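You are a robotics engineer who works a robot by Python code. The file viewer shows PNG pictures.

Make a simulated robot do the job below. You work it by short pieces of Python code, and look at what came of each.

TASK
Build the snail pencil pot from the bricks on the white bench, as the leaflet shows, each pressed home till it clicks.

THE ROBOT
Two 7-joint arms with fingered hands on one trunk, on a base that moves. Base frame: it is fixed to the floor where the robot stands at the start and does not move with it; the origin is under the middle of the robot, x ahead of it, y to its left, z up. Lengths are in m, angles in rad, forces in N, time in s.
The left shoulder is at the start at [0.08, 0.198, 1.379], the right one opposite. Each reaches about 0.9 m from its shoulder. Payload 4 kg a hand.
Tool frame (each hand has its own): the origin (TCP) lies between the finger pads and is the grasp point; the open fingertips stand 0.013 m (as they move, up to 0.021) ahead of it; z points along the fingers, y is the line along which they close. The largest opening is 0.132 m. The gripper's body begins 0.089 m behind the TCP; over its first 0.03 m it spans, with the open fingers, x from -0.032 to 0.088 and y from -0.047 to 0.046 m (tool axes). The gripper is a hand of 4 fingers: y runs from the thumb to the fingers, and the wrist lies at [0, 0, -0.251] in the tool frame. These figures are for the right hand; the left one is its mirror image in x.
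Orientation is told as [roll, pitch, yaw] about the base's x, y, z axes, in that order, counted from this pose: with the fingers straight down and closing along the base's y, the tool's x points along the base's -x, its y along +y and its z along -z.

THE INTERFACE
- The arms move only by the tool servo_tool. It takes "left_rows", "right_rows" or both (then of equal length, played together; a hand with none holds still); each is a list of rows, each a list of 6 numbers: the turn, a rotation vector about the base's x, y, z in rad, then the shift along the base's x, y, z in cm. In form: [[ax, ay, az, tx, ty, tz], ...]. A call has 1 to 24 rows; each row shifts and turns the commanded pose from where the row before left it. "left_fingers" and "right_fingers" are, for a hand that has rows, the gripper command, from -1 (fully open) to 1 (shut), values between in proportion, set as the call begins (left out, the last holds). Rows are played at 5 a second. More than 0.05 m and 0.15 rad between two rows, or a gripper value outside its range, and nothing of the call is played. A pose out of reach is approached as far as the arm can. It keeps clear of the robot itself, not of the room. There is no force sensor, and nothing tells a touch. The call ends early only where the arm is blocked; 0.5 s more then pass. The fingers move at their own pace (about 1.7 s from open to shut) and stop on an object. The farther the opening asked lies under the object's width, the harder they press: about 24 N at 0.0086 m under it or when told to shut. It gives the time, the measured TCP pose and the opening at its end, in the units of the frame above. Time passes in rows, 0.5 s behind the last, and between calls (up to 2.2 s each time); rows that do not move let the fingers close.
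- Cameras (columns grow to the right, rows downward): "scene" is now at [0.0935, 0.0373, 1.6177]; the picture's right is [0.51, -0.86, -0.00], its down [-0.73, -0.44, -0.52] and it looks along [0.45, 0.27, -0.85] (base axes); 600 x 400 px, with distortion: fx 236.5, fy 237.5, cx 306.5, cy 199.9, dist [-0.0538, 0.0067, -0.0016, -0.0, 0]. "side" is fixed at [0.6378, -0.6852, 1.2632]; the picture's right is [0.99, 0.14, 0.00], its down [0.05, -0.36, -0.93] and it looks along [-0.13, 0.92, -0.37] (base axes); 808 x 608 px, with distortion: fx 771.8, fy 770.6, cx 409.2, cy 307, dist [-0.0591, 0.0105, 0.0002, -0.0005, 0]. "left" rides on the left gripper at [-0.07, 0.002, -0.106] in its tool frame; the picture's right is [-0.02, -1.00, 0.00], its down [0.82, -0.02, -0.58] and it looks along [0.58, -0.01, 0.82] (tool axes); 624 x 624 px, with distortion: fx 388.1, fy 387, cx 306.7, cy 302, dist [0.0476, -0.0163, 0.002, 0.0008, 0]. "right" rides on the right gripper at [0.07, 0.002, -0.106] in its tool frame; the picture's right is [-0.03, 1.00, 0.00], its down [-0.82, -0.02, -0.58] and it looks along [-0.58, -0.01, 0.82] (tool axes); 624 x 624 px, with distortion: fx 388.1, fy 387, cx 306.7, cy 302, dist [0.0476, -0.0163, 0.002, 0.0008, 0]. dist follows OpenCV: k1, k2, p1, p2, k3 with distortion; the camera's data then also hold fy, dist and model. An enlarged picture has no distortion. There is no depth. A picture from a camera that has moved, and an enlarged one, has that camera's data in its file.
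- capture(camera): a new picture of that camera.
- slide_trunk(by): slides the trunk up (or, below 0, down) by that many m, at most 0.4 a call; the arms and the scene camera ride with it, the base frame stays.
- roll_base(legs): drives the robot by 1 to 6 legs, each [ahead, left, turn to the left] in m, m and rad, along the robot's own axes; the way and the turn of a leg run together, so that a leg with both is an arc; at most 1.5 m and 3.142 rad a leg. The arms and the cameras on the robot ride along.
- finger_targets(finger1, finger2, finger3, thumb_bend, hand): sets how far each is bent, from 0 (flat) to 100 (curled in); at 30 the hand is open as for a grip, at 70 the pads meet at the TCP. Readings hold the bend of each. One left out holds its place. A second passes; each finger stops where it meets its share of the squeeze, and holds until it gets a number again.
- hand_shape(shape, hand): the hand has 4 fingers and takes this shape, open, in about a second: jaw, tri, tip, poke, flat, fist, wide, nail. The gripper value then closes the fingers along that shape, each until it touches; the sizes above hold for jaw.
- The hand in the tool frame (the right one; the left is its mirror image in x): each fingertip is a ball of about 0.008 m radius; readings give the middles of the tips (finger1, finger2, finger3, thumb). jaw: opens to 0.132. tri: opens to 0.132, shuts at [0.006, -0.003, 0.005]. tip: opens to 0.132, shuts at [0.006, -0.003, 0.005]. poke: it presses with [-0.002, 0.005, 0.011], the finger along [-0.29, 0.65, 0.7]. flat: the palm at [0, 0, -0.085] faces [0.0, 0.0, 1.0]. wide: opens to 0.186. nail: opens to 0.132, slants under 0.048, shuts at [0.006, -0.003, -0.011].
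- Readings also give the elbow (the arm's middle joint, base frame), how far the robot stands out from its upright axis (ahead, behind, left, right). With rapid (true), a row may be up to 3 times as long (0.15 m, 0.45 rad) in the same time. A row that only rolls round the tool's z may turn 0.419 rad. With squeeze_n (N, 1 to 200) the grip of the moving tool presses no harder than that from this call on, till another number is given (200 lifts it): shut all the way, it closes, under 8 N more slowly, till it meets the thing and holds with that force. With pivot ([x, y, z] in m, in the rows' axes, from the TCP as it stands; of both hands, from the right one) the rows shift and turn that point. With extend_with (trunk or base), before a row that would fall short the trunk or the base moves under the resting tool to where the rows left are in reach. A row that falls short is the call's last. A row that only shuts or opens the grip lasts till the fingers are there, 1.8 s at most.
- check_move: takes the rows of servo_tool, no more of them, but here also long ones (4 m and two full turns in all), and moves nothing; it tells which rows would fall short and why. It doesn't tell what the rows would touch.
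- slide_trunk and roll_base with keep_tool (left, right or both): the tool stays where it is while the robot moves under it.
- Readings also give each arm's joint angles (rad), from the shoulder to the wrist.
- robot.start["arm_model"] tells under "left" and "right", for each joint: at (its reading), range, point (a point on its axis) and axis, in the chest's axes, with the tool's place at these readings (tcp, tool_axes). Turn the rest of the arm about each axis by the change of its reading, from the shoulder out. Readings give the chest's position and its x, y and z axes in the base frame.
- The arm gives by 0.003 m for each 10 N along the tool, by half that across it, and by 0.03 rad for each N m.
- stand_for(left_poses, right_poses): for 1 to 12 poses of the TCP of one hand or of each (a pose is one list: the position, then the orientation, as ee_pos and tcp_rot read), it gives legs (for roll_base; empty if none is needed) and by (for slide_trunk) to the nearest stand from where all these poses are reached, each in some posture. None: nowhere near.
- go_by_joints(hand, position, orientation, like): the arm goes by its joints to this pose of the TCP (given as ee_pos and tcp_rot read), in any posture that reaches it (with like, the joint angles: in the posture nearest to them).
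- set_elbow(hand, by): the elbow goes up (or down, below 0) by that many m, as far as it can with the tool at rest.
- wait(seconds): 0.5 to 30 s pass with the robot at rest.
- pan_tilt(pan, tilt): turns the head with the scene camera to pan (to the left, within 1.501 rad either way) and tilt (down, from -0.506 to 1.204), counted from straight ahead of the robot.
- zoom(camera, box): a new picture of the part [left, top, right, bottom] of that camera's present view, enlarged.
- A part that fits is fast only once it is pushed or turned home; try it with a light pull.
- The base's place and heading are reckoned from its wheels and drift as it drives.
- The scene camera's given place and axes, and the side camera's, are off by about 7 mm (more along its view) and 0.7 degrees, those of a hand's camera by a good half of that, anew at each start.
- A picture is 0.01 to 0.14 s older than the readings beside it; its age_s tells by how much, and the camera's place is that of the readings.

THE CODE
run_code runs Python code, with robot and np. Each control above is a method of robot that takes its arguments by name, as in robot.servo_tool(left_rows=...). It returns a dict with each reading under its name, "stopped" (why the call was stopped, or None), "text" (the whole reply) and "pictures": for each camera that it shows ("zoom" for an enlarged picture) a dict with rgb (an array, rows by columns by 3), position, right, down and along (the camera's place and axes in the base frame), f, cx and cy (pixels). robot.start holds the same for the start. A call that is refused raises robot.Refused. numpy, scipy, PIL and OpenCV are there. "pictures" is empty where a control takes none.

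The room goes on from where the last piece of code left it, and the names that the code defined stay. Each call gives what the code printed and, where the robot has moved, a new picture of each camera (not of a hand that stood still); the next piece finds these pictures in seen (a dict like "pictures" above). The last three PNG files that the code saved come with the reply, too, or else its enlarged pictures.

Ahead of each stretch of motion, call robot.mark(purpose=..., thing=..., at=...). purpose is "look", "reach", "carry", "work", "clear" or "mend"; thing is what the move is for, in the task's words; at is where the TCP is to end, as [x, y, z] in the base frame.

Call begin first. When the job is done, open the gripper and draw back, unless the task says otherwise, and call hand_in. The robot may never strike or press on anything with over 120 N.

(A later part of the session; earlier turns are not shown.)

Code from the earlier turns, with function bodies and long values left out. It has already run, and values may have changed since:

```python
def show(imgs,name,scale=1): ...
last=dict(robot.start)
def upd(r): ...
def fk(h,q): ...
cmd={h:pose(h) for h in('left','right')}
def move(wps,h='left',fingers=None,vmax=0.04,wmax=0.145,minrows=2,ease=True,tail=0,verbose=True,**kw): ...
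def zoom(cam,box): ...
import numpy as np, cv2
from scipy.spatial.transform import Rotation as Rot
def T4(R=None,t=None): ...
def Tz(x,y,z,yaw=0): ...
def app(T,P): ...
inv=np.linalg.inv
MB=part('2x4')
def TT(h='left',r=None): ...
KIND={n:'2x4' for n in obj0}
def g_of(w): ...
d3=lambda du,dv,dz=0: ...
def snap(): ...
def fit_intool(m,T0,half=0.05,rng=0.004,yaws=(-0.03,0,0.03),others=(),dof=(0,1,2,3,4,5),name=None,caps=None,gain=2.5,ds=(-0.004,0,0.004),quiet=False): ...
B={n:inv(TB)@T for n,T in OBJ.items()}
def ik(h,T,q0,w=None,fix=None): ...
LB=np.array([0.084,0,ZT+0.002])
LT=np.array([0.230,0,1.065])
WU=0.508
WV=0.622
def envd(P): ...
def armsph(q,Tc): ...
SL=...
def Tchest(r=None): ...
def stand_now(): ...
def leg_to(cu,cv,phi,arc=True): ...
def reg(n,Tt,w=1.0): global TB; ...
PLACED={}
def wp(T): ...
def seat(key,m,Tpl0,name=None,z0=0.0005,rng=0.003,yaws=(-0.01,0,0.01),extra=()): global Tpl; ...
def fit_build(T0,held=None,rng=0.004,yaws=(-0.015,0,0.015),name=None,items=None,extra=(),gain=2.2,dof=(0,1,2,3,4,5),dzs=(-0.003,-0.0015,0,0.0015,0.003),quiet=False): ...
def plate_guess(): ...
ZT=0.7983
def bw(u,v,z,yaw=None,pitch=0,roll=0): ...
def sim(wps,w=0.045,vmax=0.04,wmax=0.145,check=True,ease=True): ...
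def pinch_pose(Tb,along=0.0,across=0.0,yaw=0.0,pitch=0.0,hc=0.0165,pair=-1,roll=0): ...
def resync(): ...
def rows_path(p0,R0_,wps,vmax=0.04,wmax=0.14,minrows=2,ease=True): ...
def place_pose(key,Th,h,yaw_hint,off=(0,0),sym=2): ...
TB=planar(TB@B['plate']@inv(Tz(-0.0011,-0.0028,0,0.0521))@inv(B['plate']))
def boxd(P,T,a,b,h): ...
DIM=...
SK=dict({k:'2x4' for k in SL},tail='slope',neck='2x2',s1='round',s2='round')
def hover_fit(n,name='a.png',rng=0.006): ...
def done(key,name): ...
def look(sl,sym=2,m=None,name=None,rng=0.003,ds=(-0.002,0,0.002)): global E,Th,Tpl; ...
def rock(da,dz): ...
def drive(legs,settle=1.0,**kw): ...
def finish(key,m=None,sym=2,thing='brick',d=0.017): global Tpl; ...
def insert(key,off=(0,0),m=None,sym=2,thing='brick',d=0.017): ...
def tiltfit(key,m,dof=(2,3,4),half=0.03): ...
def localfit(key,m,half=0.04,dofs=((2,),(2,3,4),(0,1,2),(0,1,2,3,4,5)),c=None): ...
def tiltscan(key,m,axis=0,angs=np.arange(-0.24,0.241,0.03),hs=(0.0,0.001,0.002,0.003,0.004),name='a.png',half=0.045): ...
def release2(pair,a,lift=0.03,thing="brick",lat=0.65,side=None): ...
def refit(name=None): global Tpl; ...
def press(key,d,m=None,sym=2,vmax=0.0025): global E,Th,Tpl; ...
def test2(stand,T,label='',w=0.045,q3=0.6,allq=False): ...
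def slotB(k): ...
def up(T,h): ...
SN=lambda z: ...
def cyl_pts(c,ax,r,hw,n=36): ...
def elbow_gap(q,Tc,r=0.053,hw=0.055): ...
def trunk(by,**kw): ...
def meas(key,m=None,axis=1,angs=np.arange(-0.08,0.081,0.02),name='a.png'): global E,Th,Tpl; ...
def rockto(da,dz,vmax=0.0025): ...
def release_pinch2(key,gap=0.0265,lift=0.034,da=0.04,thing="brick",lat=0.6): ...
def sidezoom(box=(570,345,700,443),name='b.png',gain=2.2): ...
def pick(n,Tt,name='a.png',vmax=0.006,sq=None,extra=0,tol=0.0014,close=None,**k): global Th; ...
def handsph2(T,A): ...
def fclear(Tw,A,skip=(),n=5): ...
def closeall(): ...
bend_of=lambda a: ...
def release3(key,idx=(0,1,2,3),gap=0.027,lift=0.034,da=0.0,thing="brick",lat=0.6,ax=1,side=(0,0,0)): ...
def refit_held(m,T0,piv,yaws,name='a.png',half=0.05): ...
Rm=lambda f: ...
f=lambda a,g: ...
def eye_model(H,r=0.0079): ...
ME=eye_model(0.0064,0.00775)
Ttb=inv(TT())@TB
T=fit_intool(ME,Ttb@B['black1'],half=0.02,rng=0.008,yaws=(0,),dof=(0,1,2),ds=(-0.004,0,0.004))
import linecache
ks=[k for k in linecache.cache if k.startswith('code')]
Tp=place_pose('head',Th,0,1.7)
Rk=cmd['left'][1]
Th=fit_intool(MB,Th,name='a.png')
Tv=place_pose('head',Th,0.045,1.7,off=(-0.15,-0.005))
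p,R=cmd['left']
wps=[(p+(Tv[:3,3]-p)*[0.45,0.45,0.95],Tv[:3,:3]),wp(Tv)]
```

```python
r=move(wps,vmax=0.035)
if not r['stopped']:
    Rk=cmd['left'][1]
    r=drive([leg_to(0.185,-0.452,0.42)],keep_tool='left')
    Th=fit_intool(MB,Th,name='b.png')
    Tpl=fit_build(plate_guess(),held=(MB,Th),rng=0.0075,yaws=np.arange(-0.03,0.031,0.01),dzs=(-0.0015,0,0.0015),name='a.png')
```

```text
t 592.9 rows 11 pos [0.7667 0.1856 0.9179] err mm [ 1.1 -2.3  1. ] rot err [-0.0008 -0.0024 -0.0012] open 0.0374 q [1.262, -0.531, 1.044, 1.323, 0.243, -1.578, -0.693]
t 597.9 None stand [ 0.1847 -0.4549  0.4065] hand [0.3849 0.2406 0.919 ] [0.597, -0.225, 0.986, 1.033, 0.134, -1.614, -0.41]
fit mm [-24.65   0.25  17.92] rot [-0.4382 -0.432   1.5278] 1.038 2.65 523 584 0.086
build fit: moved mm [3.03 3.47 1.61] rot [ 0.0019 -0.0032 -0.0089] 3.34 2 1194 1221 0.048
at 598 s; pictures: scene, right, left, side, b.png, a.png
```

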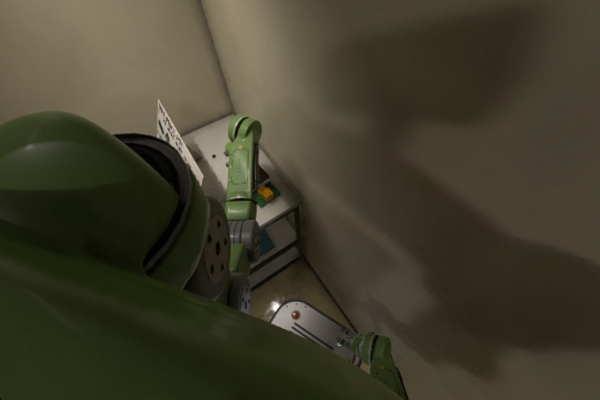

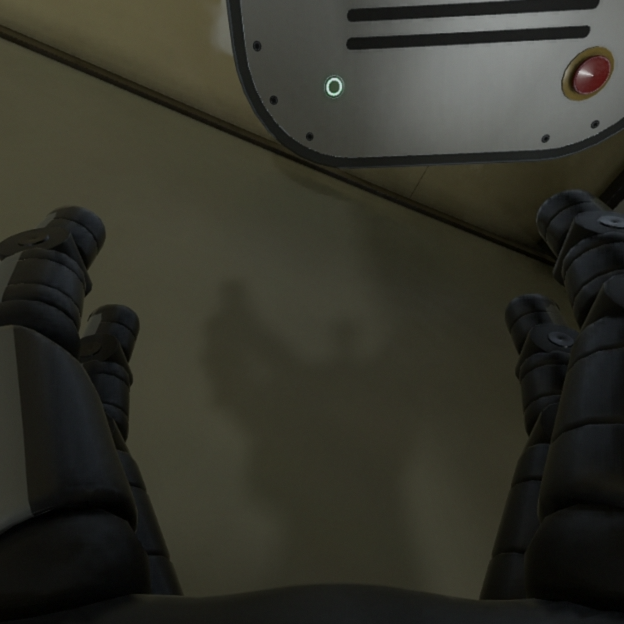

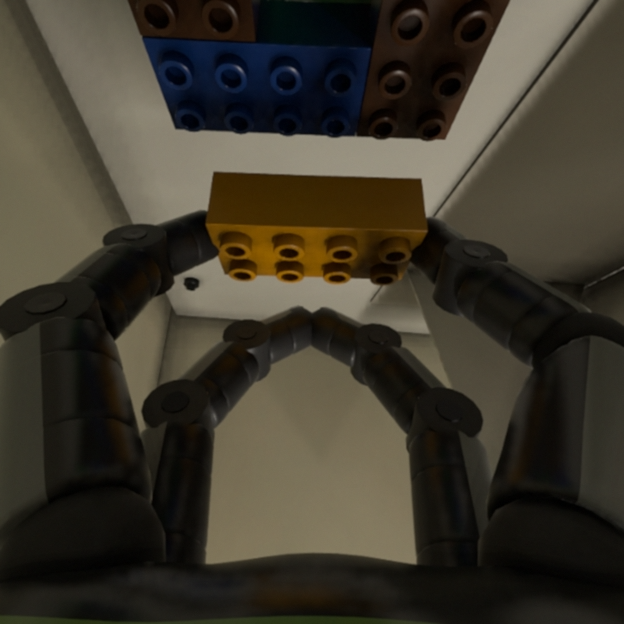

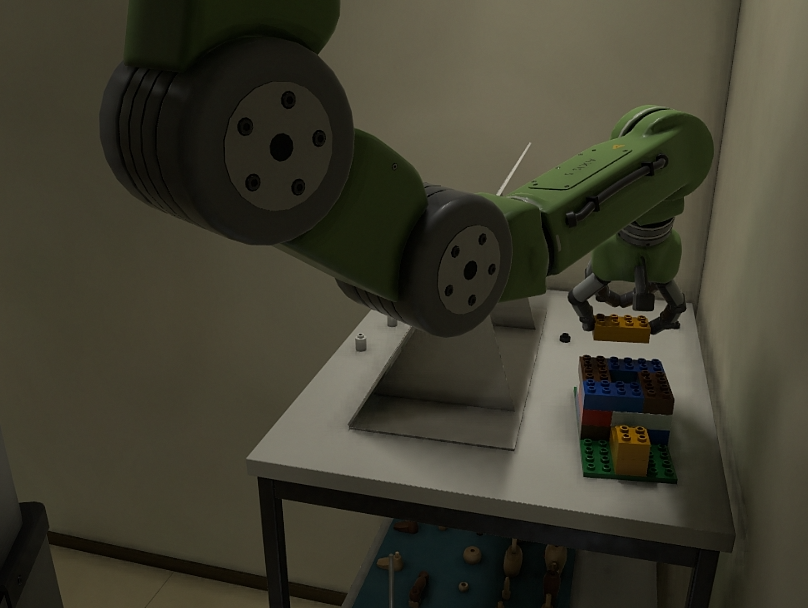

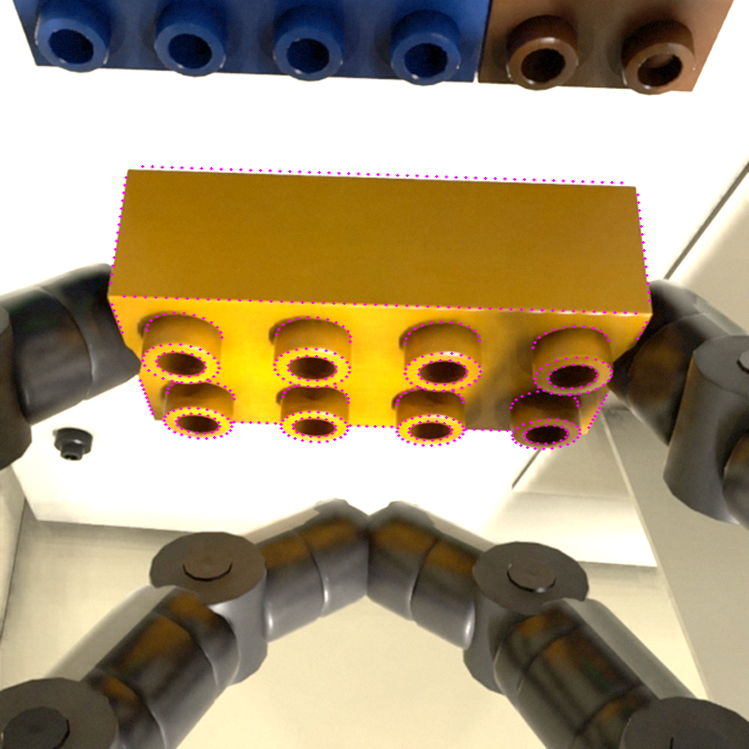

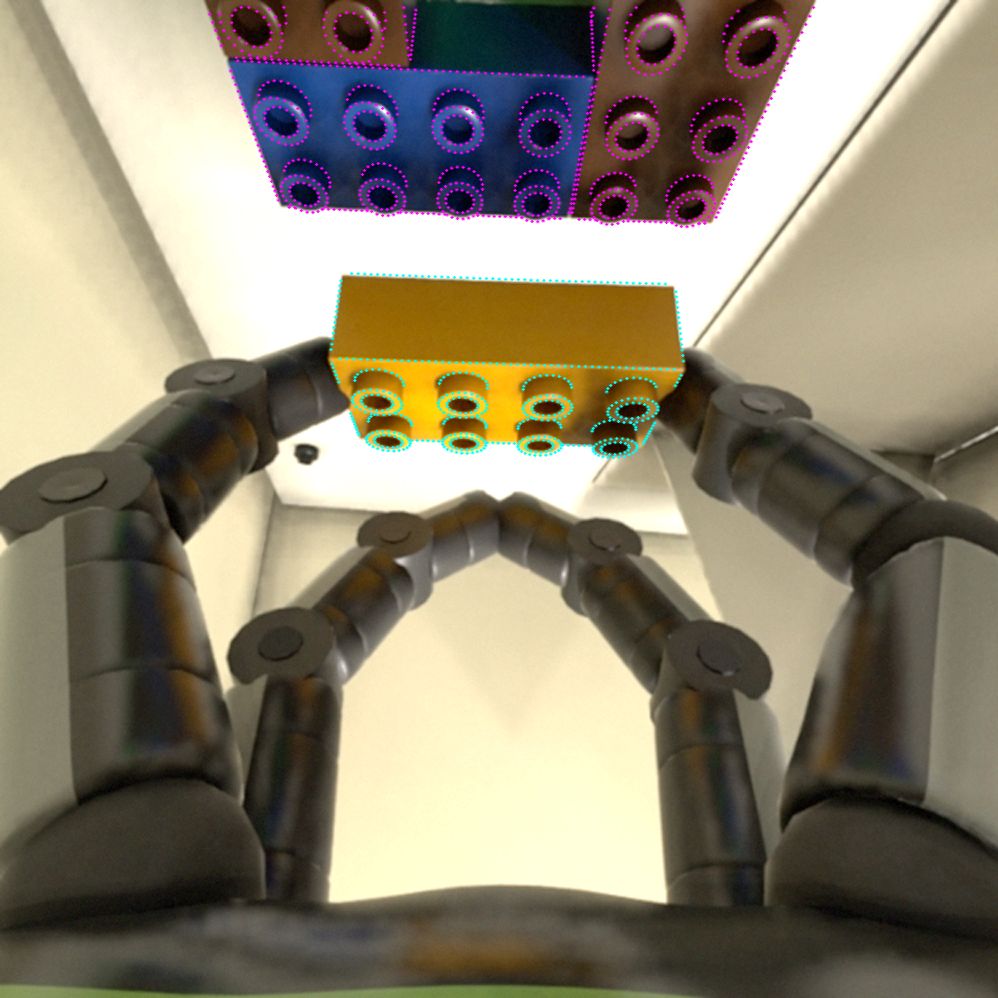

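```python
B['plate']=Tz(0.3927,0.1632,ZT,-1.449)
reg('plate',Tpl);print(stand_now())
Tp=place_pose('head',Th,0.014,1.7,off=(0.0,0))
p,R=cmd['left'];c=Tp[:3,3].copy();c[2]=p[2]-0.006;c+=d3(0,0.012,0)
wps=[(c,Tp[:3,:3]),wp(Tp)]
ok=sim(wps,w=0.06,vmax=0.03)
rows,_,_=rows_path(*cmd['left'],wps,vmax=0.03)
for r in rows:
    R=Rot.from_rotvec(r[:3]).as_matrix()@R;p=p+np.array(r[3:])/100
    Tb=inv(TB)@T4(R,p)@Th;P=app(Tb,np.array([[x,y,0] for x in(-0.032,-0.016,0,0.016,0.032) for y in(-0.016,0,0.016)]))
    print(np.round(Tb[:3,3],3),'part gap',round(1000*min(boxd(P,B['plate']@SL[k],*DIM[SK[k]]).min() for k in PLACED),1),end=' ')
    fclear(T4(R,p),[0.037,0.005,0.005,0.037],n=2)
if ok:
    r=move(wps,vmax=0.03,tail=1)
    if not r['stopped']:
        Tpl=plate_guess();look(SL['head'],2,MB,name='a.png',rng=0.004)
```

```text
re-register by plate [3.1 3.6] -0.0133
[ 0.189  -0.4551  0.4198]
rows 10 min clearance mm [wall,left wall,leaflet] arm [ 37. 465.  94.] @ [9 0 0] hand [ 37. 354.  96.] @ [9 0 0] ik 0.0 q end [ 0.29 -0.63  1.06  1.3   0.06 -1.71 -0.07]
[0.383 0.225 0.89 ] part gap 22.6 hand clearance mm {'k': 28.5, 'i': 28.6}
[0.385 0.21  0.89 ] part gap 21.9 hand clearance mm {'k': 27.8, 'i': 27.9}
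[0.389 0.184 0.888] part gap 20.9 hand clearance mm {'k': 26.7, 'j': 26.7}
[0.393 0.158 0.887] part gap 19.8 hand clearance mm {'j': 25.6, 'l': 25.6}
[0.397 0.132 0.886] part gap 18.7 hand clearance mm {'j': 24.4, 'l': 24.5}
[0.401 0.106 0.885] part gap 20.2 hand clearance mm {'j': 33.1, 'l': 33.4}
[0.402 0.092 0.877] part gap 25.3 hand clearance mm {'l': 35.4, 'j': 36.6}
[0.402 0.088 0.866] part gap 18.0 hand clearance mm {'l': 26.7, 'j': 28.3}
[0.402 0.085 0.86 ] part gap 12.0 hand clearance mm {'l': 22.7, 'j': 24.6}
[0.402 0.084 0.858] part gap 9.6 hand clearance mm {'l': 21.4, 'neck': 22.9}
t 601.2 rows 11 pos [0.7719 0.0364 0.8864] err mm [0.  1.5 0.4] rot err [0.0028 0.0007 0.0012] open 0.0371 q [0.288, -0.63, 1.07, 1.29, 0.056, -1.703, -0.066]
build fit: moved mm [-1.03  0.71  0.52] rot [-0.0003 -0.0043 -0.0003] 1.88 4 1920 2055 0.07 
fit mm [-24.46   0.31  18.02] rot [-0.4332 -0.428   1.5283] 1.003 1.54 552 585 0.078
held vs slot (plate axes): mm [-0.52 -0.66 13.49] rot [-0.001   0.0128  0.0021]
plate in bench [0.3933 0.1643 0.7988] tips in part [[37.5, -1.6, 13.8], [4.4, 28.8, 33.7], [-6.2, 28.6, 34.3], [-37.2, -2.3, 14.2]]
at 601 s; pictures: scene, left, side, a.png
```

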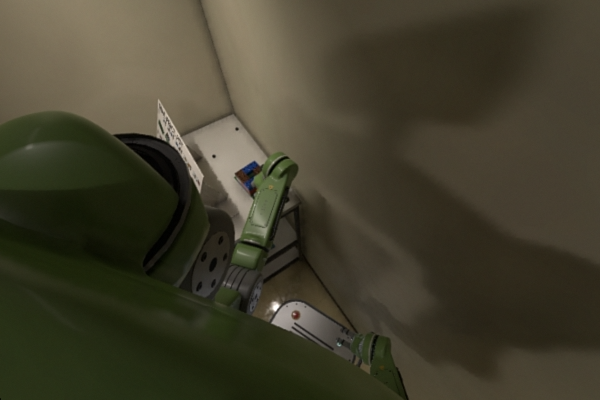

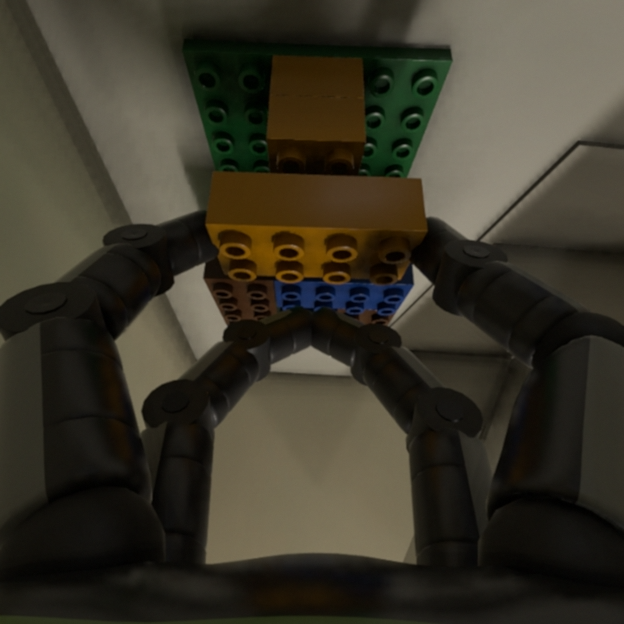

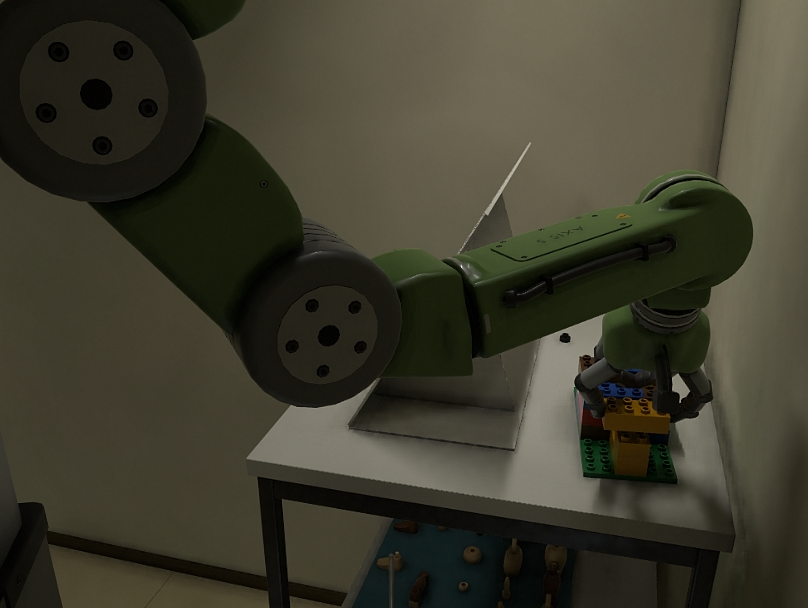

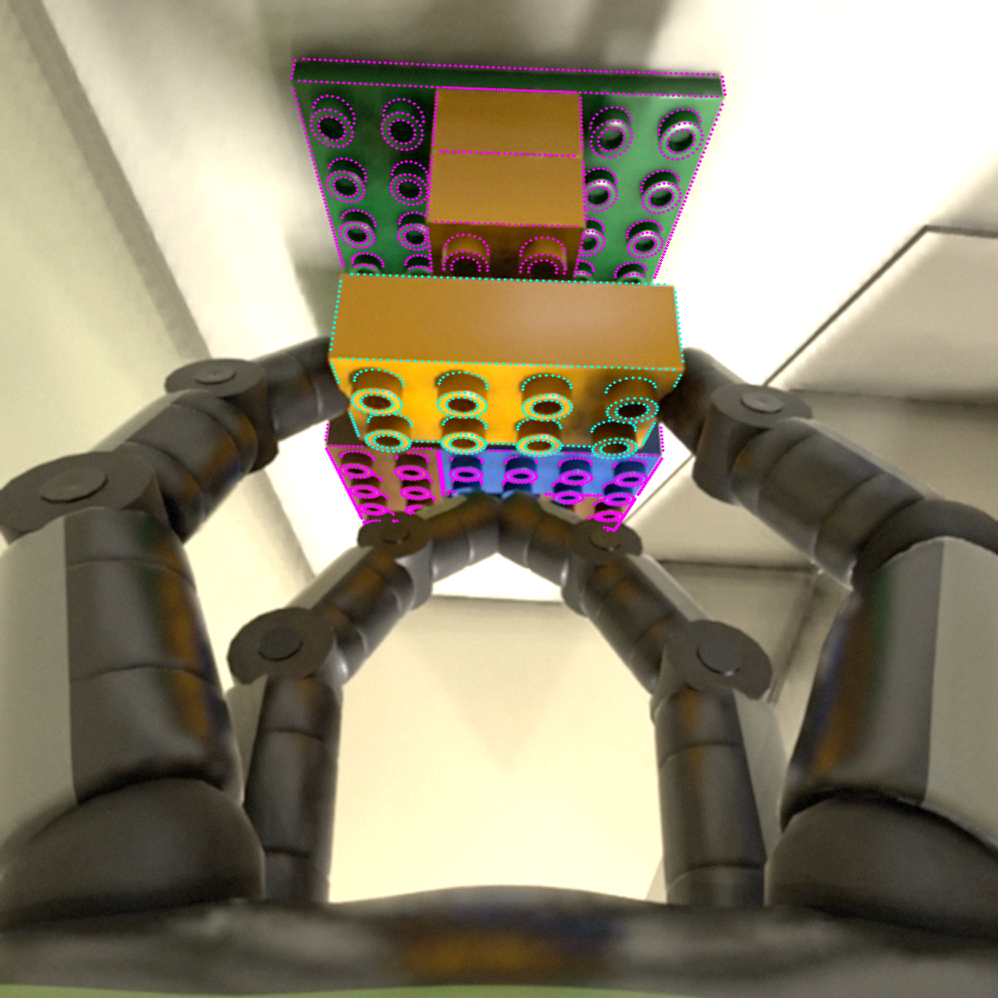

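```python
LAT=(0.0008,0)
h=insert('head',m=MB,sym=2,thing="yellow 2x4 brick",d=0.0135)
print(h)
sidezoom((590,390,690,480))
```

```text
plate at [0.3933 0.1643] -1.4493 z 0.7988
t 602.5 rows 4 pos [0.7723 0.0347 0.8791] err mm [-0.2  0.2  0.2] rot err [-0.0004  0.0056  0.003 ] open 0.0371 q [0.288, -0.621, 1.058, 1.274, 0.054, -1.693, -0.066]
build fit: moved mm [-0.56  1.47 -0.04] rot [ 0.0056 -0.0011 -0.0006] 1.5 4 1574 1689 0.075 
fit mm [-24.52   0.32  17.97] rot [-0.4342 -0.4285  1.5278] 1.035 1.43 570 586 0.086
held vs slot (plate axes): mm [ 0.69 -1.13  6.48] rot [-0.0056  0.0053  0.0017]
plate in bench [0.3941 0.1633 0.7983] tips in part [[37.5, -1.5, 13.8], [4.5, 28.8, 33.7], [-6.1, 28.6, 34.3], [-37.2, -2.2, 14.2]]
t 604.2 rows 6 pos [0.7729 0.0357 0.8764] err mm [-0.8  0.5  1.4] rot err [-0.0004  0.0056  0.003 ] open 0.0371 q [0.288, -0.611, 1.051, 1.264, 0.049, -1.682, -0.068]
build fit: moved mm [ 0.34 -0.04  0.53] rot [0.0004 0.0007 0.0015] 1.51 4 1415 1529 0.077 
fit mm [-24.43   0.31  17.85] rot [-0.4339 -0.4283  1.5282] 1.025 1.56 565 587 0.077
held vs slot (plate axes): mm [-0.41 -0.09  3.17] rot [-0.0062  0.0049 -0.0002]
plate in bench [0.3936 0.1632 0.7991] tips in part [[37.5, -1.5, 13.6], [4.4, 28.8, 33.6], [-6.2, 28.6, 34.2], [-37.2, -2.3, 14.1]]
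plate at [0.3936 0.1632] -1.4465 z 0.7991
t 606.1 rows 7 pos [0.7727 0.0352 0.8712] err mm [-1.   0.8  9.7] rot err [ 0.0044 -0.0021  0.0034] open 0.0373 q [0.288, -0.606, 1.037, 1.257, 0.038, -1.658, -0.068]
build fit: moved mm [0.18 0.06 0.39] rot [ 0.0015 -0.0065 -0.0004] 1.62 4 1319 1396 0.073 
head fit [-0.11  0.39 -0.23] [ 0.0038 -0.0017 -0.0007] 1.08 531 553 0.08
corner heights [-0.35 -0.24 -0.22 -0.12]
held vs slot (plate axes): mm [-0.39 -0.11 -0.23] rot [ 0.0017  0.0038 -0.0007]
tips in slot [[36.3, -1.4, 13.0], [4.3, 28.9, 32.3], [-6.3, 28.6, 32.9], [-35.9, -0.3, 13.4]]
-0.00023103267116272863
at 606 s; pictures: scene, left, side, a.png, b.png
```

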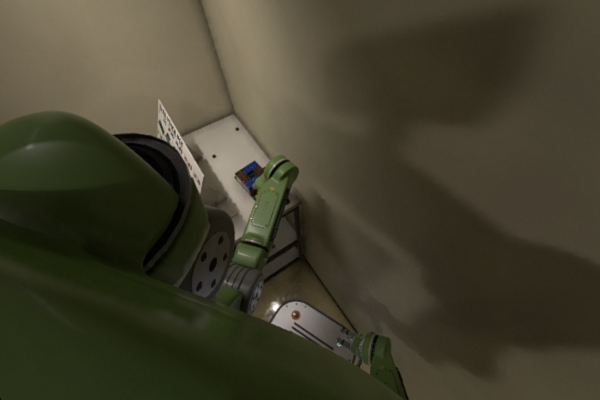

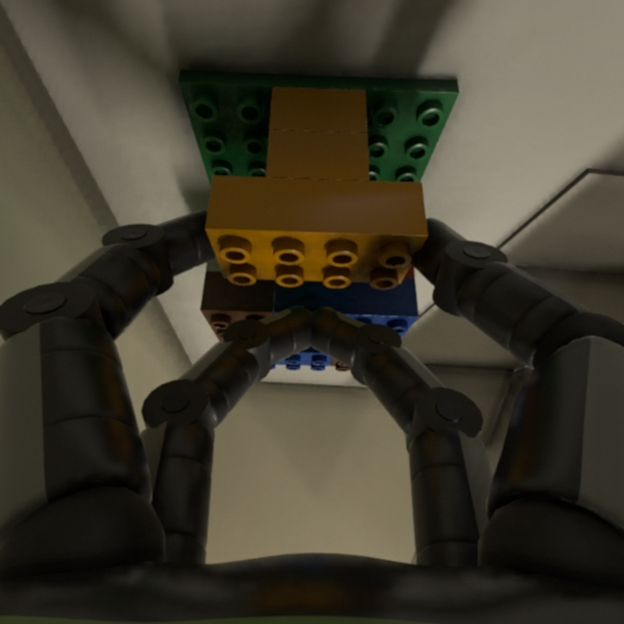

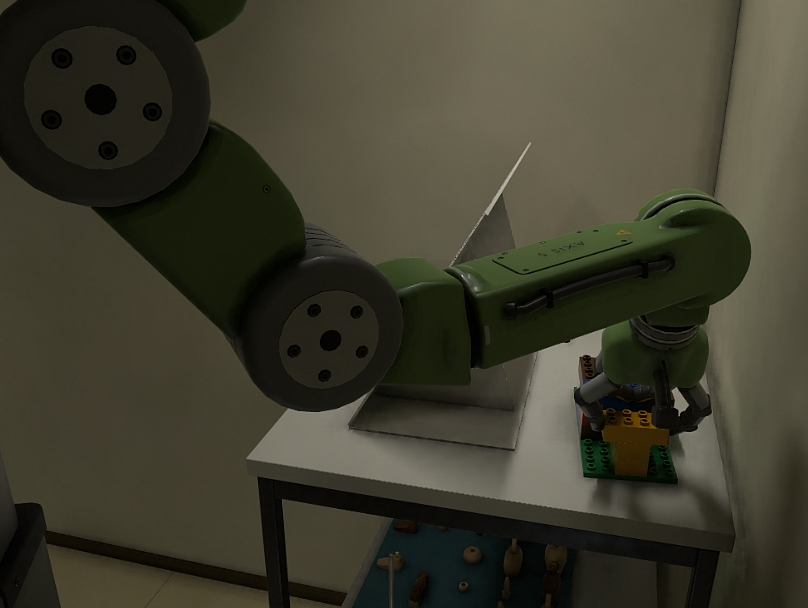

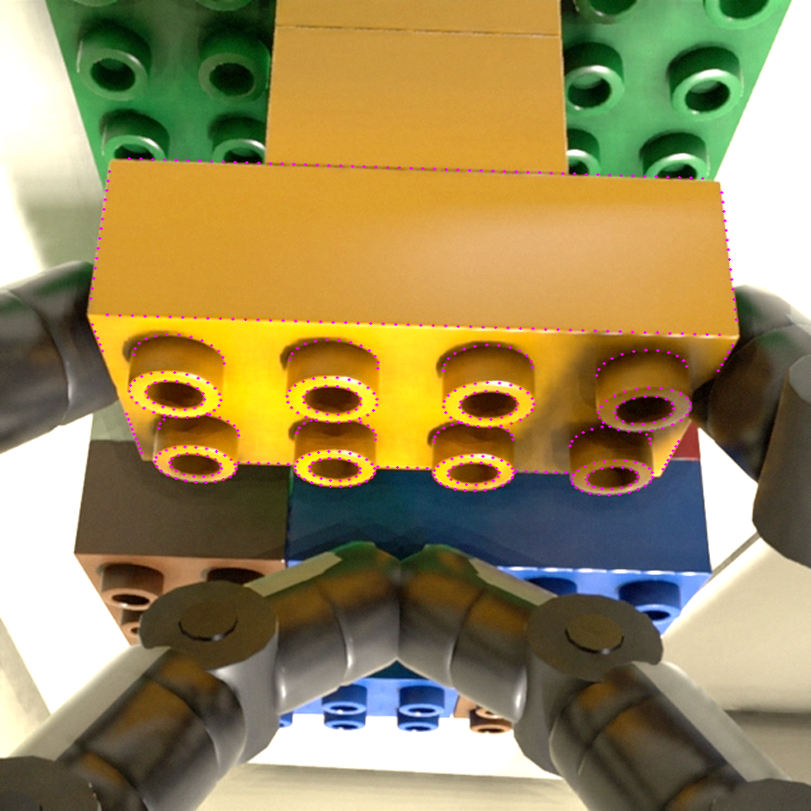

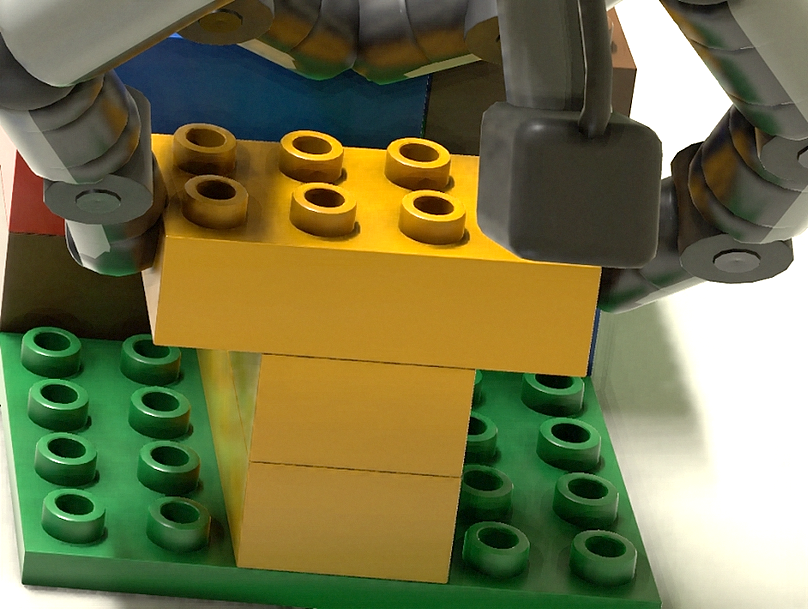

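```python
release3('head',idx=(0,3),gap=0.0435,lift=0.03,ax=0,thing="yellow 2x4 brick")
done('head','yelA')
refit()
print(seat('head',MB,Tpl))
zs=zoom('side',(340,295,415,365));show(np.clip(255*(zs['rgb']/255.*1.8)**0.8,0,255).astype(np.uint8),'b.png')
print(LB,LT,WU,WV)
```

```text
608.3 {'finger1': 49.086345929210054, 'thumb_bend': 49.49057152075838} [[-0.0174, 0.0442, 0.005], [0.0177, 0.0047, 0.0043], [0.0178, -0.0059, 0.0037], [-0.0195, -0.042, 0.0049]]
t 609.5 rows 5 pos [0.7726 0.0348 0.9017] err mm [-0.2 -0.4  0.9] rot err [0.0005 0.0014 0.0034] open 0.0707 q [0.29, -0.644, 1.108, 1.306, 0.089, -1.758, -0.063]
build fit: moved mm [0.06 0.94 1.09] rot [ 0.002  -0.0058 -0.001 ] 1.97 4 3488 3703 0.083 
plate at [0.3945 0.1633] -1.4475 z 0.7994
build fit: moved mm [ 0.09 -0.08  0.01] rot [-0.0014 -0.001   0.0011] 1.6 4 2525 2671 0.076 
head height mm -0.04 (res 0.083 ) free fit [-0.07  0.27 -0.21] [ 0.0035 -0.0014 -0.0001] 579 592 0.072
-4.241903761864618e-05
[0.084 0.    0.801] [0.23  0.    1.065] 0.508 0.622
at 610 s; pictures: scene, left, side, b.png
```

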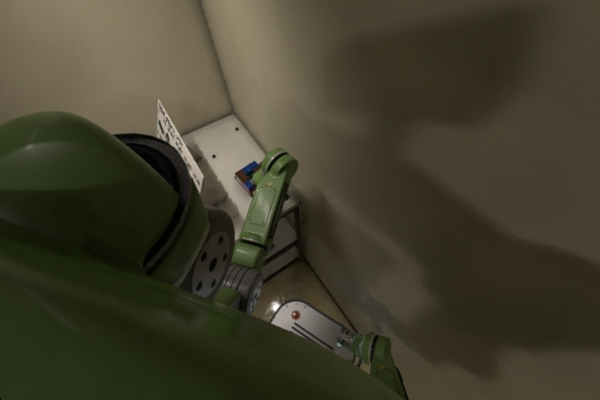

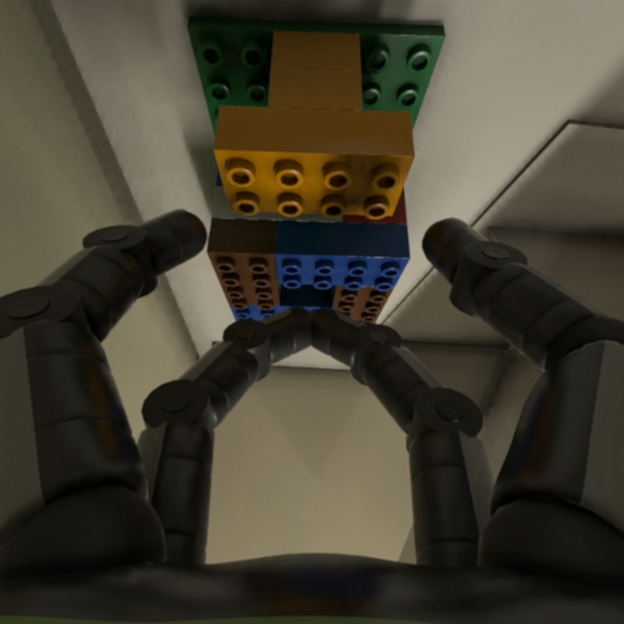

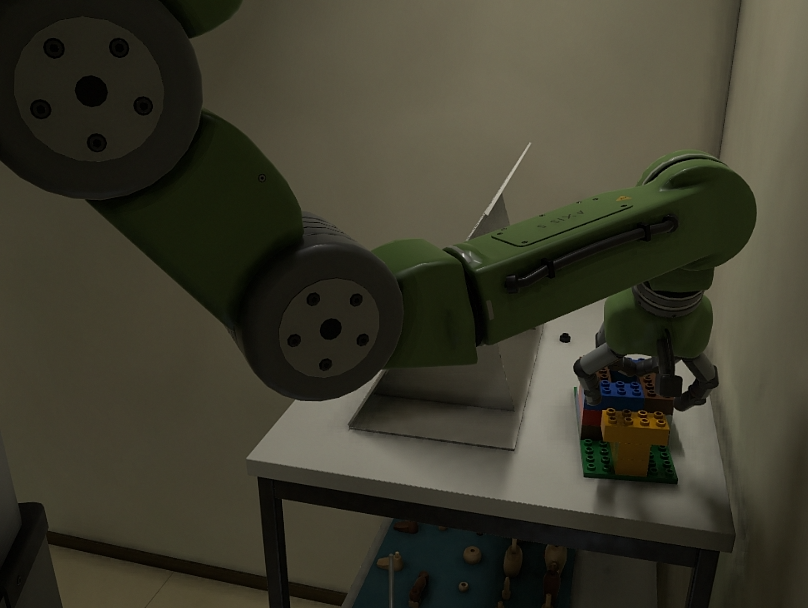

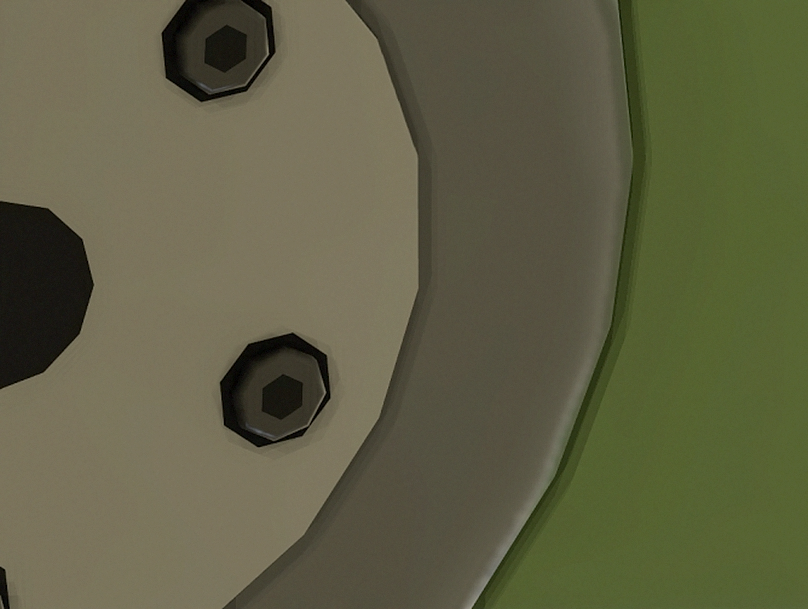

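```python
def sim2(wps,A=(0.022,)*4,vmax=0.04,wmax=0.145,start=None,q=None,Tc=None,held=None,skip=(),show_=True,ease=True):
    p,R=start or cmd['left'];rows,_,_=rows_path(p,R,wps,vmax,wmax,ease=ease)
    Tc=inv(TB)@Tchest() if Tc is None else Tc;q=np.array(last['left_joint angles']) if q is None else q
    for i,r in enumerate(rows):
        R=Rot.from_rotvec(r[:3]).as_matrix()@R;p=p+np.array(r[3:])/100;T=inv(TB)@T4(R,p)
        q,e=ik('left',inv(Tc)@T,q);S,ra=armsph(q,Tc);ca=(envd(S)-ra[:,None]).min(0)
        P,rr=handsph2(T,A);ch=(envd(P)-rr[:,None]).min(0)
        ob={k:(boxd(P,B[k],*DIM[KIND[k]])-rr).min() for k in B if k not in skip}
        ob.update({k:(boxd(P,B['plate']@SL[k],*DIM[SK[k]])-rr).min() for k in PLACED});kk=min(ob,key=ob.get);s=''
        if held is not None:
            Pb=app(T@held,np.array([[0,0,0.0]]));g=min([boxd(Pb,B['plate']@SL[k],*DIM[SK[k]]).min() for k in PLACED]+[boxd(Pb,B[k],*DIM[KIND[k]]).min() for k in B if k not in skip]);s='part gap %.0f z %.3f'%(g*1000,Pb[0,2])
        if show_:print(i,np.round(T[:3,3],3),'q',np.round(q[[0,1,2,3,5,6]],2),'e%.0f'%(e*1000),'arm w/l %.0f %.0f'%(ca[0]*1000,ca[2]*1000),'hand w/l %.0f %.0f'%(ch[0]*1000,ch[2]*1000),kk,'%.0f'%(ob[kk]*1000),s,'GUARD' if 0.55<q[0]<1.05 and q[1]<-0.76 else '')
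    return q
KR=dict(yaw=1.57,pitch=0.22,hc=0.0168)
Tg=TB@pinch_pose(Tz(*B['round2'][:3,3]),**KR);Thv=up(Tg,0.036)
wps=[bw(0.345,0.062,0.895,1.6,0.22),bw(0.28,0.04,0.864,1.55,0.0),bw(0.2,0.03,0.86,1.53,-0.02),bw(0.09,0.04,0.86,1.55,0.0),bw(0.042,0.11,0.86,1.57,0.06),wp(Thv)]
sim2(wps+[wp(Tg)])
```

```text
0 [0.396 0.092 0.9  ] q [ 0.32 -0.65  1.12  1.31 -1.77 -0.1 ] e0 arm w/l 44 169 hand w/l 50 138 head 11  
1 [0.381 0.084 0.899] q [ 0.38 -0.7   1.15  1.33 -1.82 -0.17] e0 arm w/l 63 153 hand w/l 65 122 head 10  
2 [0.358 0.069 0.896] q [ 0.5  -0.75  1.21  1.34 -1.92 -0.27] e0 arm w/l 93 124 hand w/l 90 97 head 13  
3 [0.329 0.057 0.887] q [ 0.62 -0.78  1.24  1.32 -2.01 -0.37] e0 arm w/l 125 90 hand w/l 120 75 head 20  GUARD
4 [0.295 0.045 0.871] q [ 0.75 -0.78  1.24  1.27 -2.09 -0.48] e0 arm w/l 160 51 hand w/l 154 44 head 37  GUARD
5 [0.258 0.037 0.863] q [ 0.88 -0.81  1.24  1.28 -2.13 -0.59] e0 arm w/l 197 24 hand w/l 191 18 head 69  GUARD
6 [0.218 0.032 0.861] q [ 1.01 -0.84  1.22  1.33 -2.14 -0.73] e0 arm w/l 236 20 hand w/l 230 15 head 104  GUARD
7 [0.179 0.032 0.86 ] q [ 1.15 -0.84  1.2   1.35 -2.15 -0.87] e0 arm w/l 252 35 hand w/l 269 11 l 139  
8 [0.14  0.035 0.86 ] q [ 1.29 -0.81  1.17  1.35 -2.15 -1.  ] e0 arm w/l 235 61 hand w/l 309 17 l 171  
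9 [0.1   0.039 0.86 ] q [ 1.43 -0.75  1.15  1.33 -2.15 -1.12] e0 arm w/l 221 91 hand w/l 348 25 l 206  
10 [0.074 0.064 0.86 ] q [ 1.49 -0.64  1.12  1.26 -2.14 -1.19] e0 arm w/l 219 108 hand w/l 375 6 round2 202  
11 [0.051 0.097 0.86 ] q [ 1.53 -0.5   1.08  1.17 -2.11 -1.23] e0 arm w/l 223 118 hand w/l 398 20 round2 168  
12 [0.041 0.133 0.86 ] q [ 1.53 -0.36  1.02  1.08 -2.06 -1.25] e0 arm w/l 231 115 hand w/l 409 28 round2 133  
13 [0.039 0.173 0.86 ] q [ 1.5  -0.22  0.96  0.99 -1.99 -1.26] e0 arm w/l 240 108 hand w/l 411 30 round2 95  
14 [0.037 0.212 0.86 ] q [ 1.48 -0.07  0.88  0.9  -1.92 -1.28] e0 arm w/l 249 101 hand w/l 413 31 round2 60  
15 [0.035 0.252 0.86 ] q [ 1.46  0.08  0.78  0.81 -1.83 -1.31] e0 arm w/l 253 92 hand w/l 415 33 round2 34  
16 [0.033 0.291 0.86 ] q [ 1.45  0.24  0.67  0.71 -1.73 -1.34] e0 arm w/l 253 86 hand w/l 417 34 round2 27  
17 [0.031 0.314 0.856] q [ 1.44  0.36  0.58  0.65 -1.64 -1.37] e0 arm w/l 253 85 hand w/l 418 33 round2 19  
18 [0.031 0.314 0.838] q [ 1.44  0.38  0.53  0.62 -1.58 -1.4 ] e0 arm w/l 253 81 hand w/l 418 24 round2 6  
19 [0.031 0.314 0.828] q [ 1.44  0.4   0.5   0.61 -1.54 -1.42] e0 arm w/l 253 80 hand w/l 418 20 round2 5  
20 [0.031 0.314 0.824] q [ 1.44  0.41  0.48  0.6  -1.53 -1.43] e0 arm w/l 253 79 hand w/l 418 18 round2 5
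at 610 s; pictures: none, as the robot has not moved
```

```python
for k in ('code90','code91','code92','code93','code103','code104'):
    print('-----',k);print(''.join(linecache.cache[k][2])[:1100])
rows,_,_=rows_path(*cmd['left'],wps)
c=robot.check_move(left_rows=rows);print(c['text'][:700])
for k in last:
    if k.startswith('stopped in'):print(k,':',last[k])
```

```text
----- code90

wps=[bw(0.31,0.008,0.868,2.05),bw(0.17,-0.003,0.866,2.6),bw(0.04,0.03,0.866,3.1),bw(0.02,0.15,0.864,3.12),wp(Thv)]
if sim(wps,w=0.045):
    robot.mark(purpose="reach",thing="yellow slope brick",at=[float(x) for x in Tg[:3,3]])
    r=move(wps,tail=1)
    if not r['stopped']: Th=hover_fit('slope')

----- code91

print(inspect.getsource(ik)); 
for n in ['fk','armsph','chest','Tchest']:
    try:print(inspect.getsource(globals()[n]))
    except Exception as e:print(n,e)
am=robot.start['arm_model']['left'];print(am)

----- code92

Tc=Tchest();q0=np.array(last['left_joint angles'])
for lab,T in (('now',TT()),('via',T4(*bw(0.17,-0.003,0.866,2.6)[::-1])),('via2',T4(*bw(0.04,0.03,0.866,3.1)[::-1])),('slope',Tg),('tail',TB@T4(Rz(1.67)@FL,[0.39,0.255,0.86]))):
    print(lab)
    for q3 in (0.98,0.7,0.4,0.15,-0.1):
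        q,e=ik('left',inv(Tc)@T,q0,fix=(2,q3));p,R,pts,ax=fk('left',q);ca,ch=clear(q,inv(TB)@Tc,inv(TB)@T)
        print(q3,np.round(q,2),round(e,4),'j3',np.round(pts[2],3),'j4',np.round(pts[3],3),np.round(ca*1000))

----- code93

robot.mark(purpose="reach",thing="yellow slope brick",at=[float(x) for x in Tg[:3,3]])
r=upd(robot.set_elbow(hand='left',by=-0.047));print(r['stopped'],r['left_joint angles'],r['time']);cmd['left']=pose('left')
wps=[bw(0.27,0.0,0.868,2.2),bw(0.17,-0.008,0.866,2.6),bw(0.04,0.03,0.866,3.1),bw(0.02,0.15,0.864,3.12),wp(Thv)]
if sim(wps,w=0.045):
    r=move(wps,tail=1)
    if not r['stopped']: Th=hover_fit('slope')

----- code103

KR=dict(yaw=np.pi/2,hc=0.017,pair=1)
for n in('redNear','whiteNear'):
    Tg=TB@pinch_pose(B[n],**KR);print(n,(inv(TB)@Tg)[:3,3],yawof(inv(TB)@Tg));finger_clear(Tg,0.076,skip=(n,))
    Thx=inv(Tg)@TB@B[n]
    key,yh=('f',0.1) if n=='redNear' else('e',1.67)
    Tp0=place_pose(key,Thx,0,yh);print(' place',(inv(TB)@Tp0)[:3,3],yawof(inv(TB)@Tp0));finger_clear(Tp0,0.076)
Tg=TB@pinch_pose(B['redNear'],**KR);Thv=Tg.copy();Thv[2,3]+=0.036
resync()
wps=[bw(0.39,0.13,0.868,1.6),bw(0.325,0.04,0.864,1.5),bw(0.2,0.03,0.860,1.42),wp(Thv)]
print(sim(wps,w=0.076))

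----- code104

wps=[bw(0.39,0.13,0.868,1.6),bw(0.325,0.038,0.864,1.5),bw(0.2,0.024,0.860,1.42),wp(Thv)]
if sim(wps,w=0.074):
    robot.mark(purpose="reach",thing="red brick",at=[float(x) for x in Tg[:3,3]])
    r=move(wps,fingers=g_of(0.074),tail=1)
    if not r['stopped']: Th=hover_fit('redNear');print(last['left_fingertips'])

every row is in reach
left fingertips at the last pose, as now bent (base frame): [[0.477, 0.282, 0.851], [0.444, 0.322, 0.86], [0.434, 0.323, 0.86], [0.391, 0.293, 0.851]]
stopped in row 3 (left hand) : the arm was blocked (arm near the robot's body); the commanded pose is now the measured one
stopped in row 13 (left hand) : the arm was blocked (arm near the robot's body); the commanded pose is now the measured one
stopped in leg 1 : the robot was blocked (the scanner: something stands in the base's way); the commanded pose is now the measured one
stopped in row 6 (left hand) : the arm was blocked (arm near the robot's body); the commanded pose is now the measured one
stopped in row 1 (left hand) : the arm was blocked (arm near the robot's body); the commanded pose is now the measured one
at 610 s; pictures: scene, side
```

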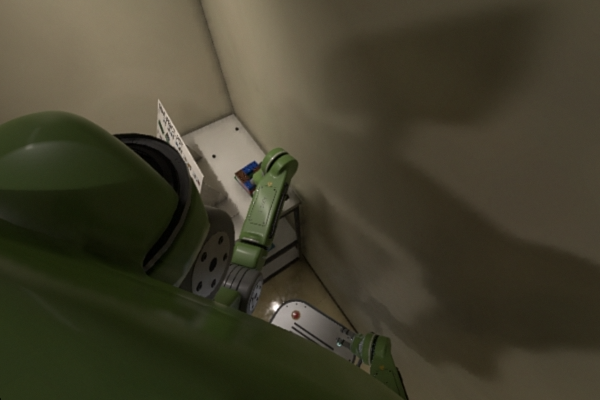

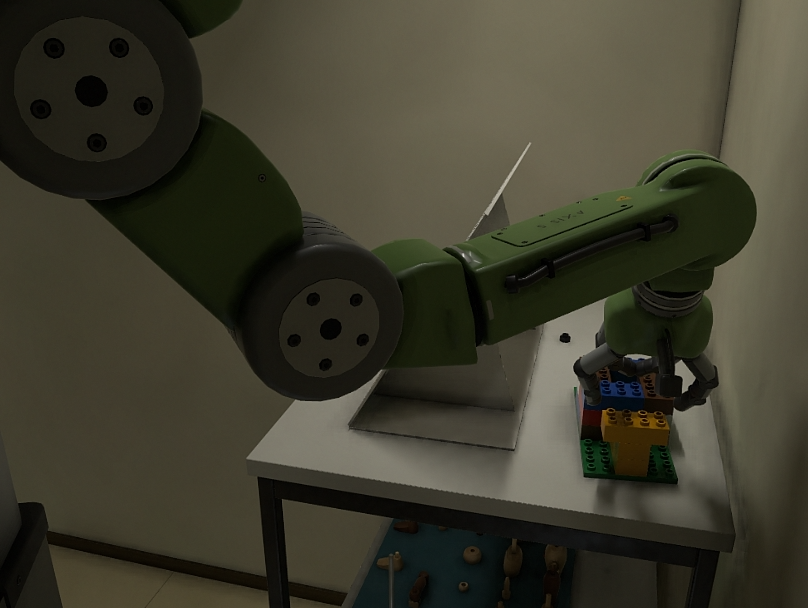

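```python
Tc=Tchest();q0=np.array(last['left_joint angles']);print(last['left_elbow'])
for q3 in (1.108,0.9,0.75,0.6):
    q,e=ik('left',inv(Tc)@TT(),q0,fix=(2,q3));p,R,pts,ax=fk('left',q)
    print(q3,np.round(q,2),round(e,4),'j3',np.round(app(Tc,pts[2]),3),'j4',np.round(app(Tc,pts[3]),3))
q,e=ik('left',inv(Tc)@TT(),q0,fix=(2,0.72))
wps=[bw(0.345,0.062,0.895,1.6,0.22),bw(0.28,0.036,0.866,1.55,0.0),bw(0.2,0.024,0.86,1.53,-0.0),bw(0.085,0.03,0.86,1.55,0.0),bw(0.036,0.10,0.86,1.57,0.06),wp(Thv)]
sim2(wps+[wp(Tg)],q=q)
```

```text
[0.5126, -0.2605, 1.0926]
1.108 [ 0.29 -0.64  1.11  1.29  0.09 -1.75 -0.06] 0.0 j3 [ 0.422 -0.32   1.226] j4 [ 0.514 -0.261  1.093]
0.9 [ 0.29 -0.53  0.9   1.46  0.13 -1.83 -0.05] 0.0 j3 [ 0.435 -0.311  1.216] j4 [ 0.515 -0.26   1.072]
0.75 [ 0.29 -0.45  0.75  1.57  0.15 -1.89 -0.05] 0.0 j3 [ 0.446 -0.305  1.209] j4 [ 0.517 -0.259  1.06 ]
0.6 [ 0.29 -0.36  0.6   1.67  0.17 -1.93 -0.04] 0.0 j3 [ 0.456 -0.298  1.204] j4 [ 0.519 -0.258  1.049]
0 [0.396 0.092 0.9  ] q [ 0.32 -0.44  0.73  1.6  -1.91 -0.08] e0 arm w/l 44 168 hand w/l 49 138 head 11  
1 [0.382 0.084 0.899] q [ 0.38 -0.48  0.76  1.62 -1.97 -0.13] e0 arm w/l 62 154 hand w/l 64 123 head 10  
2 [0.359 0.07  0.896] q [ 0.49 -0.52  0.82  1.62 -2.09 -0.19] e0 arm w/l 91 126 hand w/l 89 99 head 12  
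3 [0.332 0.057 0.889] q [ 0.61 -0.56  0.87  1.6  -2.19 -0.26] e0 arm w/l 122 95 hand w/l 117 77 head 19  
4 [0.299 0.044 0.875] q [ 0.73 -0.59  0.88  1.57 -2.27 -0.34] e0 arm w/l 155 59 hand w/l 150 50 head 34  
5 [0.264 0.034 0.865] q [ 0.85 -0.61  0.88  1.57 -2.32 -0.44] e0 arm w/l 191 31 hand w/l 184 25 head 64  
6 [0.227 0.028 0.862] q [ 0.98 -0.65  0.85  1.63 -2.32 -0.58] e0 arm w/l 228 27 hand w/l 222 22 head 98  
7 [0.189 0.025 0.86 ] q [ 1.12 -0.66  0.82  1.67 -2.31 -0.73] e0 arm w/l 253 38 hand w/l 260 20 head 133  
8 [0.151 0.027 0.86 ] q [ 1.26 -0.63  0.8   1.67 -2.33 -0.86] e0 arm w/l 242 59 hand w/l 298 21 l 166  
9 [0.112 0.029 0.86 ] q [ 1.4  -0.59  0.78  1.66 -2.34 -0.98] e0 arm w/l 230 86 hand w/l 336 34 l 199  
10 [0.079 0.039 0.86 ] q [ 1.5  -0.52  0.76  1.61 -2.34 -1.07] e0 arm w/l 224 110 hand w/l 370 27 l 227  
11 [0.057 0.07  0.86 ] q [ 1.54 -0.4   0.73  1.53 -2.31 -1.12] e0 arm w/l 228 121 hand w/l 392 16 round2 194  
12 [0.036 0.102 0.86 ] q [ 1.57 -0.28  0.69  1.44 -2.26 -1.17] e0 arm w/l 234 124 hand w/l 413 34 round2 163  
13 [0.035 0.14  0.86 ] q [ 1.54 -0.17  0.65  1.36 -2.19 -1.18] e0 arm w/l 242 112 hand w/l 414 33 round2 126  
14 [0.034 0.178 0.86 ] q [ 1.51 -0.05  0.6   1.27 -2.12 -1.2 ] e0 arm w/l 250 103 hand w/l 415 33 round2 90  
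15 [0.033 0.217 0.86 ] q [ 1.49  0.07  0.54  1.18 -2.03 -1.22] e0 arm w/l 253 96 hand w/l 416 34 round2 57  
16 [0.033 0.255 0.86 ] q [ 1.47  0.21  0.47  1.08 -1.93 -1.26] e0 arm w/l 253 85 hand w/l 417 34 round2 33  
17 [0.032 0.293 0.86 ] q [ 1.45  0.35  0.39  0.96 -1.82 -1.3 ] e0 arm w/l 253 79 hand w/l 418 35 round2 27  
18 [0.031 0.314 0.855] q [ 1.44  0.44  0.32  0.88 -1.73 -1.33] e0 arm w/l 253 78 hand w/l 418 32 round2 19  
19 [0.031 0.314 0.837] q [ 1.44  0.46  0.28  0.85 -1.66 -1.37] e0 arm w/l 253 75 hand w/l 418 24 round2 6  
20 [0.031 0.314 0.828] q [ 1.44  0.48  0.26  0.83 -1.62 -1.39] e0 arm w/l 253 74 hand w/l 418 19 round2 5  
21 [0.031 0.314 0.824] q [ 1.44  0.48  0.25  0.82 -1.6  -1.39] e0 arm w/l 253 73 hand w/l 418 18 round2 5
at 610 s; pictures: none, as the robot has not moved
```

```python
robot.mark(purpose="reach",thing="white round brick",at=[float(x) for x in Tg[:3,3]])
r=upd(robot.set_elbow(hand='left',by=-0.033));print(r['stopped'],r['left_joint angles'],r['time'])
snap();resync()
if sim(wps,w=0.028):
    r=move(wps,fingers=g_of(0.028),tail=1)
    if not r['stopped']:
        Tt=hover_fit('round2',rng=0.009);print(last['left_fingertips'])
```

```text
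None [0.29, -0.641, 1.103, 1.316, 0.094, -1.768, -0.061] 610.8
rows 21 min clearance mm [wall,left wall,leaflet] arm [ 46. 309.  27.] @ [ 0 20  6] hand [ 50. 280.  16.] @ [ 0 20 11] ik 0.0 q end [ 1.44  0.35  0.6   0.66  0.57 -1.67 -1.36]
STOPPED stopped in row 6 (left hand): the arm was blocked (arm near the robot's body); the commanded pose is now the measured one
time: 612.3
left_ee_pos: [0.6944, 0.0059, 0.8861]
left_tcp_rot: [-0.002, 0.166, -1.694]
left_opening: 0.0208
left_shape: jaw
left_bend: [74.0, 73.0, 73.0, 65.0]
left_fingertips: [[-0.0176, 0.0032, -0.0029], [0.0185, 0.0061, -0.0013], [0.0187, -0.0055, -0.0011], [-0.0193, -0.0082, 0.0003]]
left_joint angles: [0.621, -0.74, 1.155, 1.414, 0.62, -2.084, -0.332]
left_elbow: [0.5012, -0.2745, 1.091]
right_ee_pos: [0.6783, -0.5775, 0.6078]
right_tcp_rot: [0.0, 0.0, 0.281]
right_opening: 0.1318
right_shape: jaw
right_bend: [30.0, 30.0, 30.0, 30.0]
right_fingertips: [[0.0177, 0.0743, 0.005], [-0.0185, 0.074, 0.0046], [-0.0178, -0.0736, 0.0052], [0.0183, -0.0742, 0.0053]]
right_joint angles: [-0.548, -0.881, 0.684, 1.107, 2.857, 1.061, 1.833]
right_elbow: [0.5316, -0.7386, 1.0769]
left joints allow a turn about the tool's z of: [2.793, 0.0]
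trunk travel left (down, up): [-0.764, 0.076]
robot x, y, heading: [0.4849, -0.4802, 0.279]
stands out: [0.394, 0.275, 0.447, 0.344]
chest position: [0.4851, -0.4748, 1.3532]
chest axes: [[0.961, 0.2766, -0.0001], [-0.2766, 0.961, -0.0002], [0.0001, 0.0002, 1.0]]
head pan, tilt: [0.552, 1.051]
stopped in row 6 (left hand): the arm was blocked (arm near the robot's body); the commanded pose is now the measured one
at 613 s; pictures: scene, left, side
```

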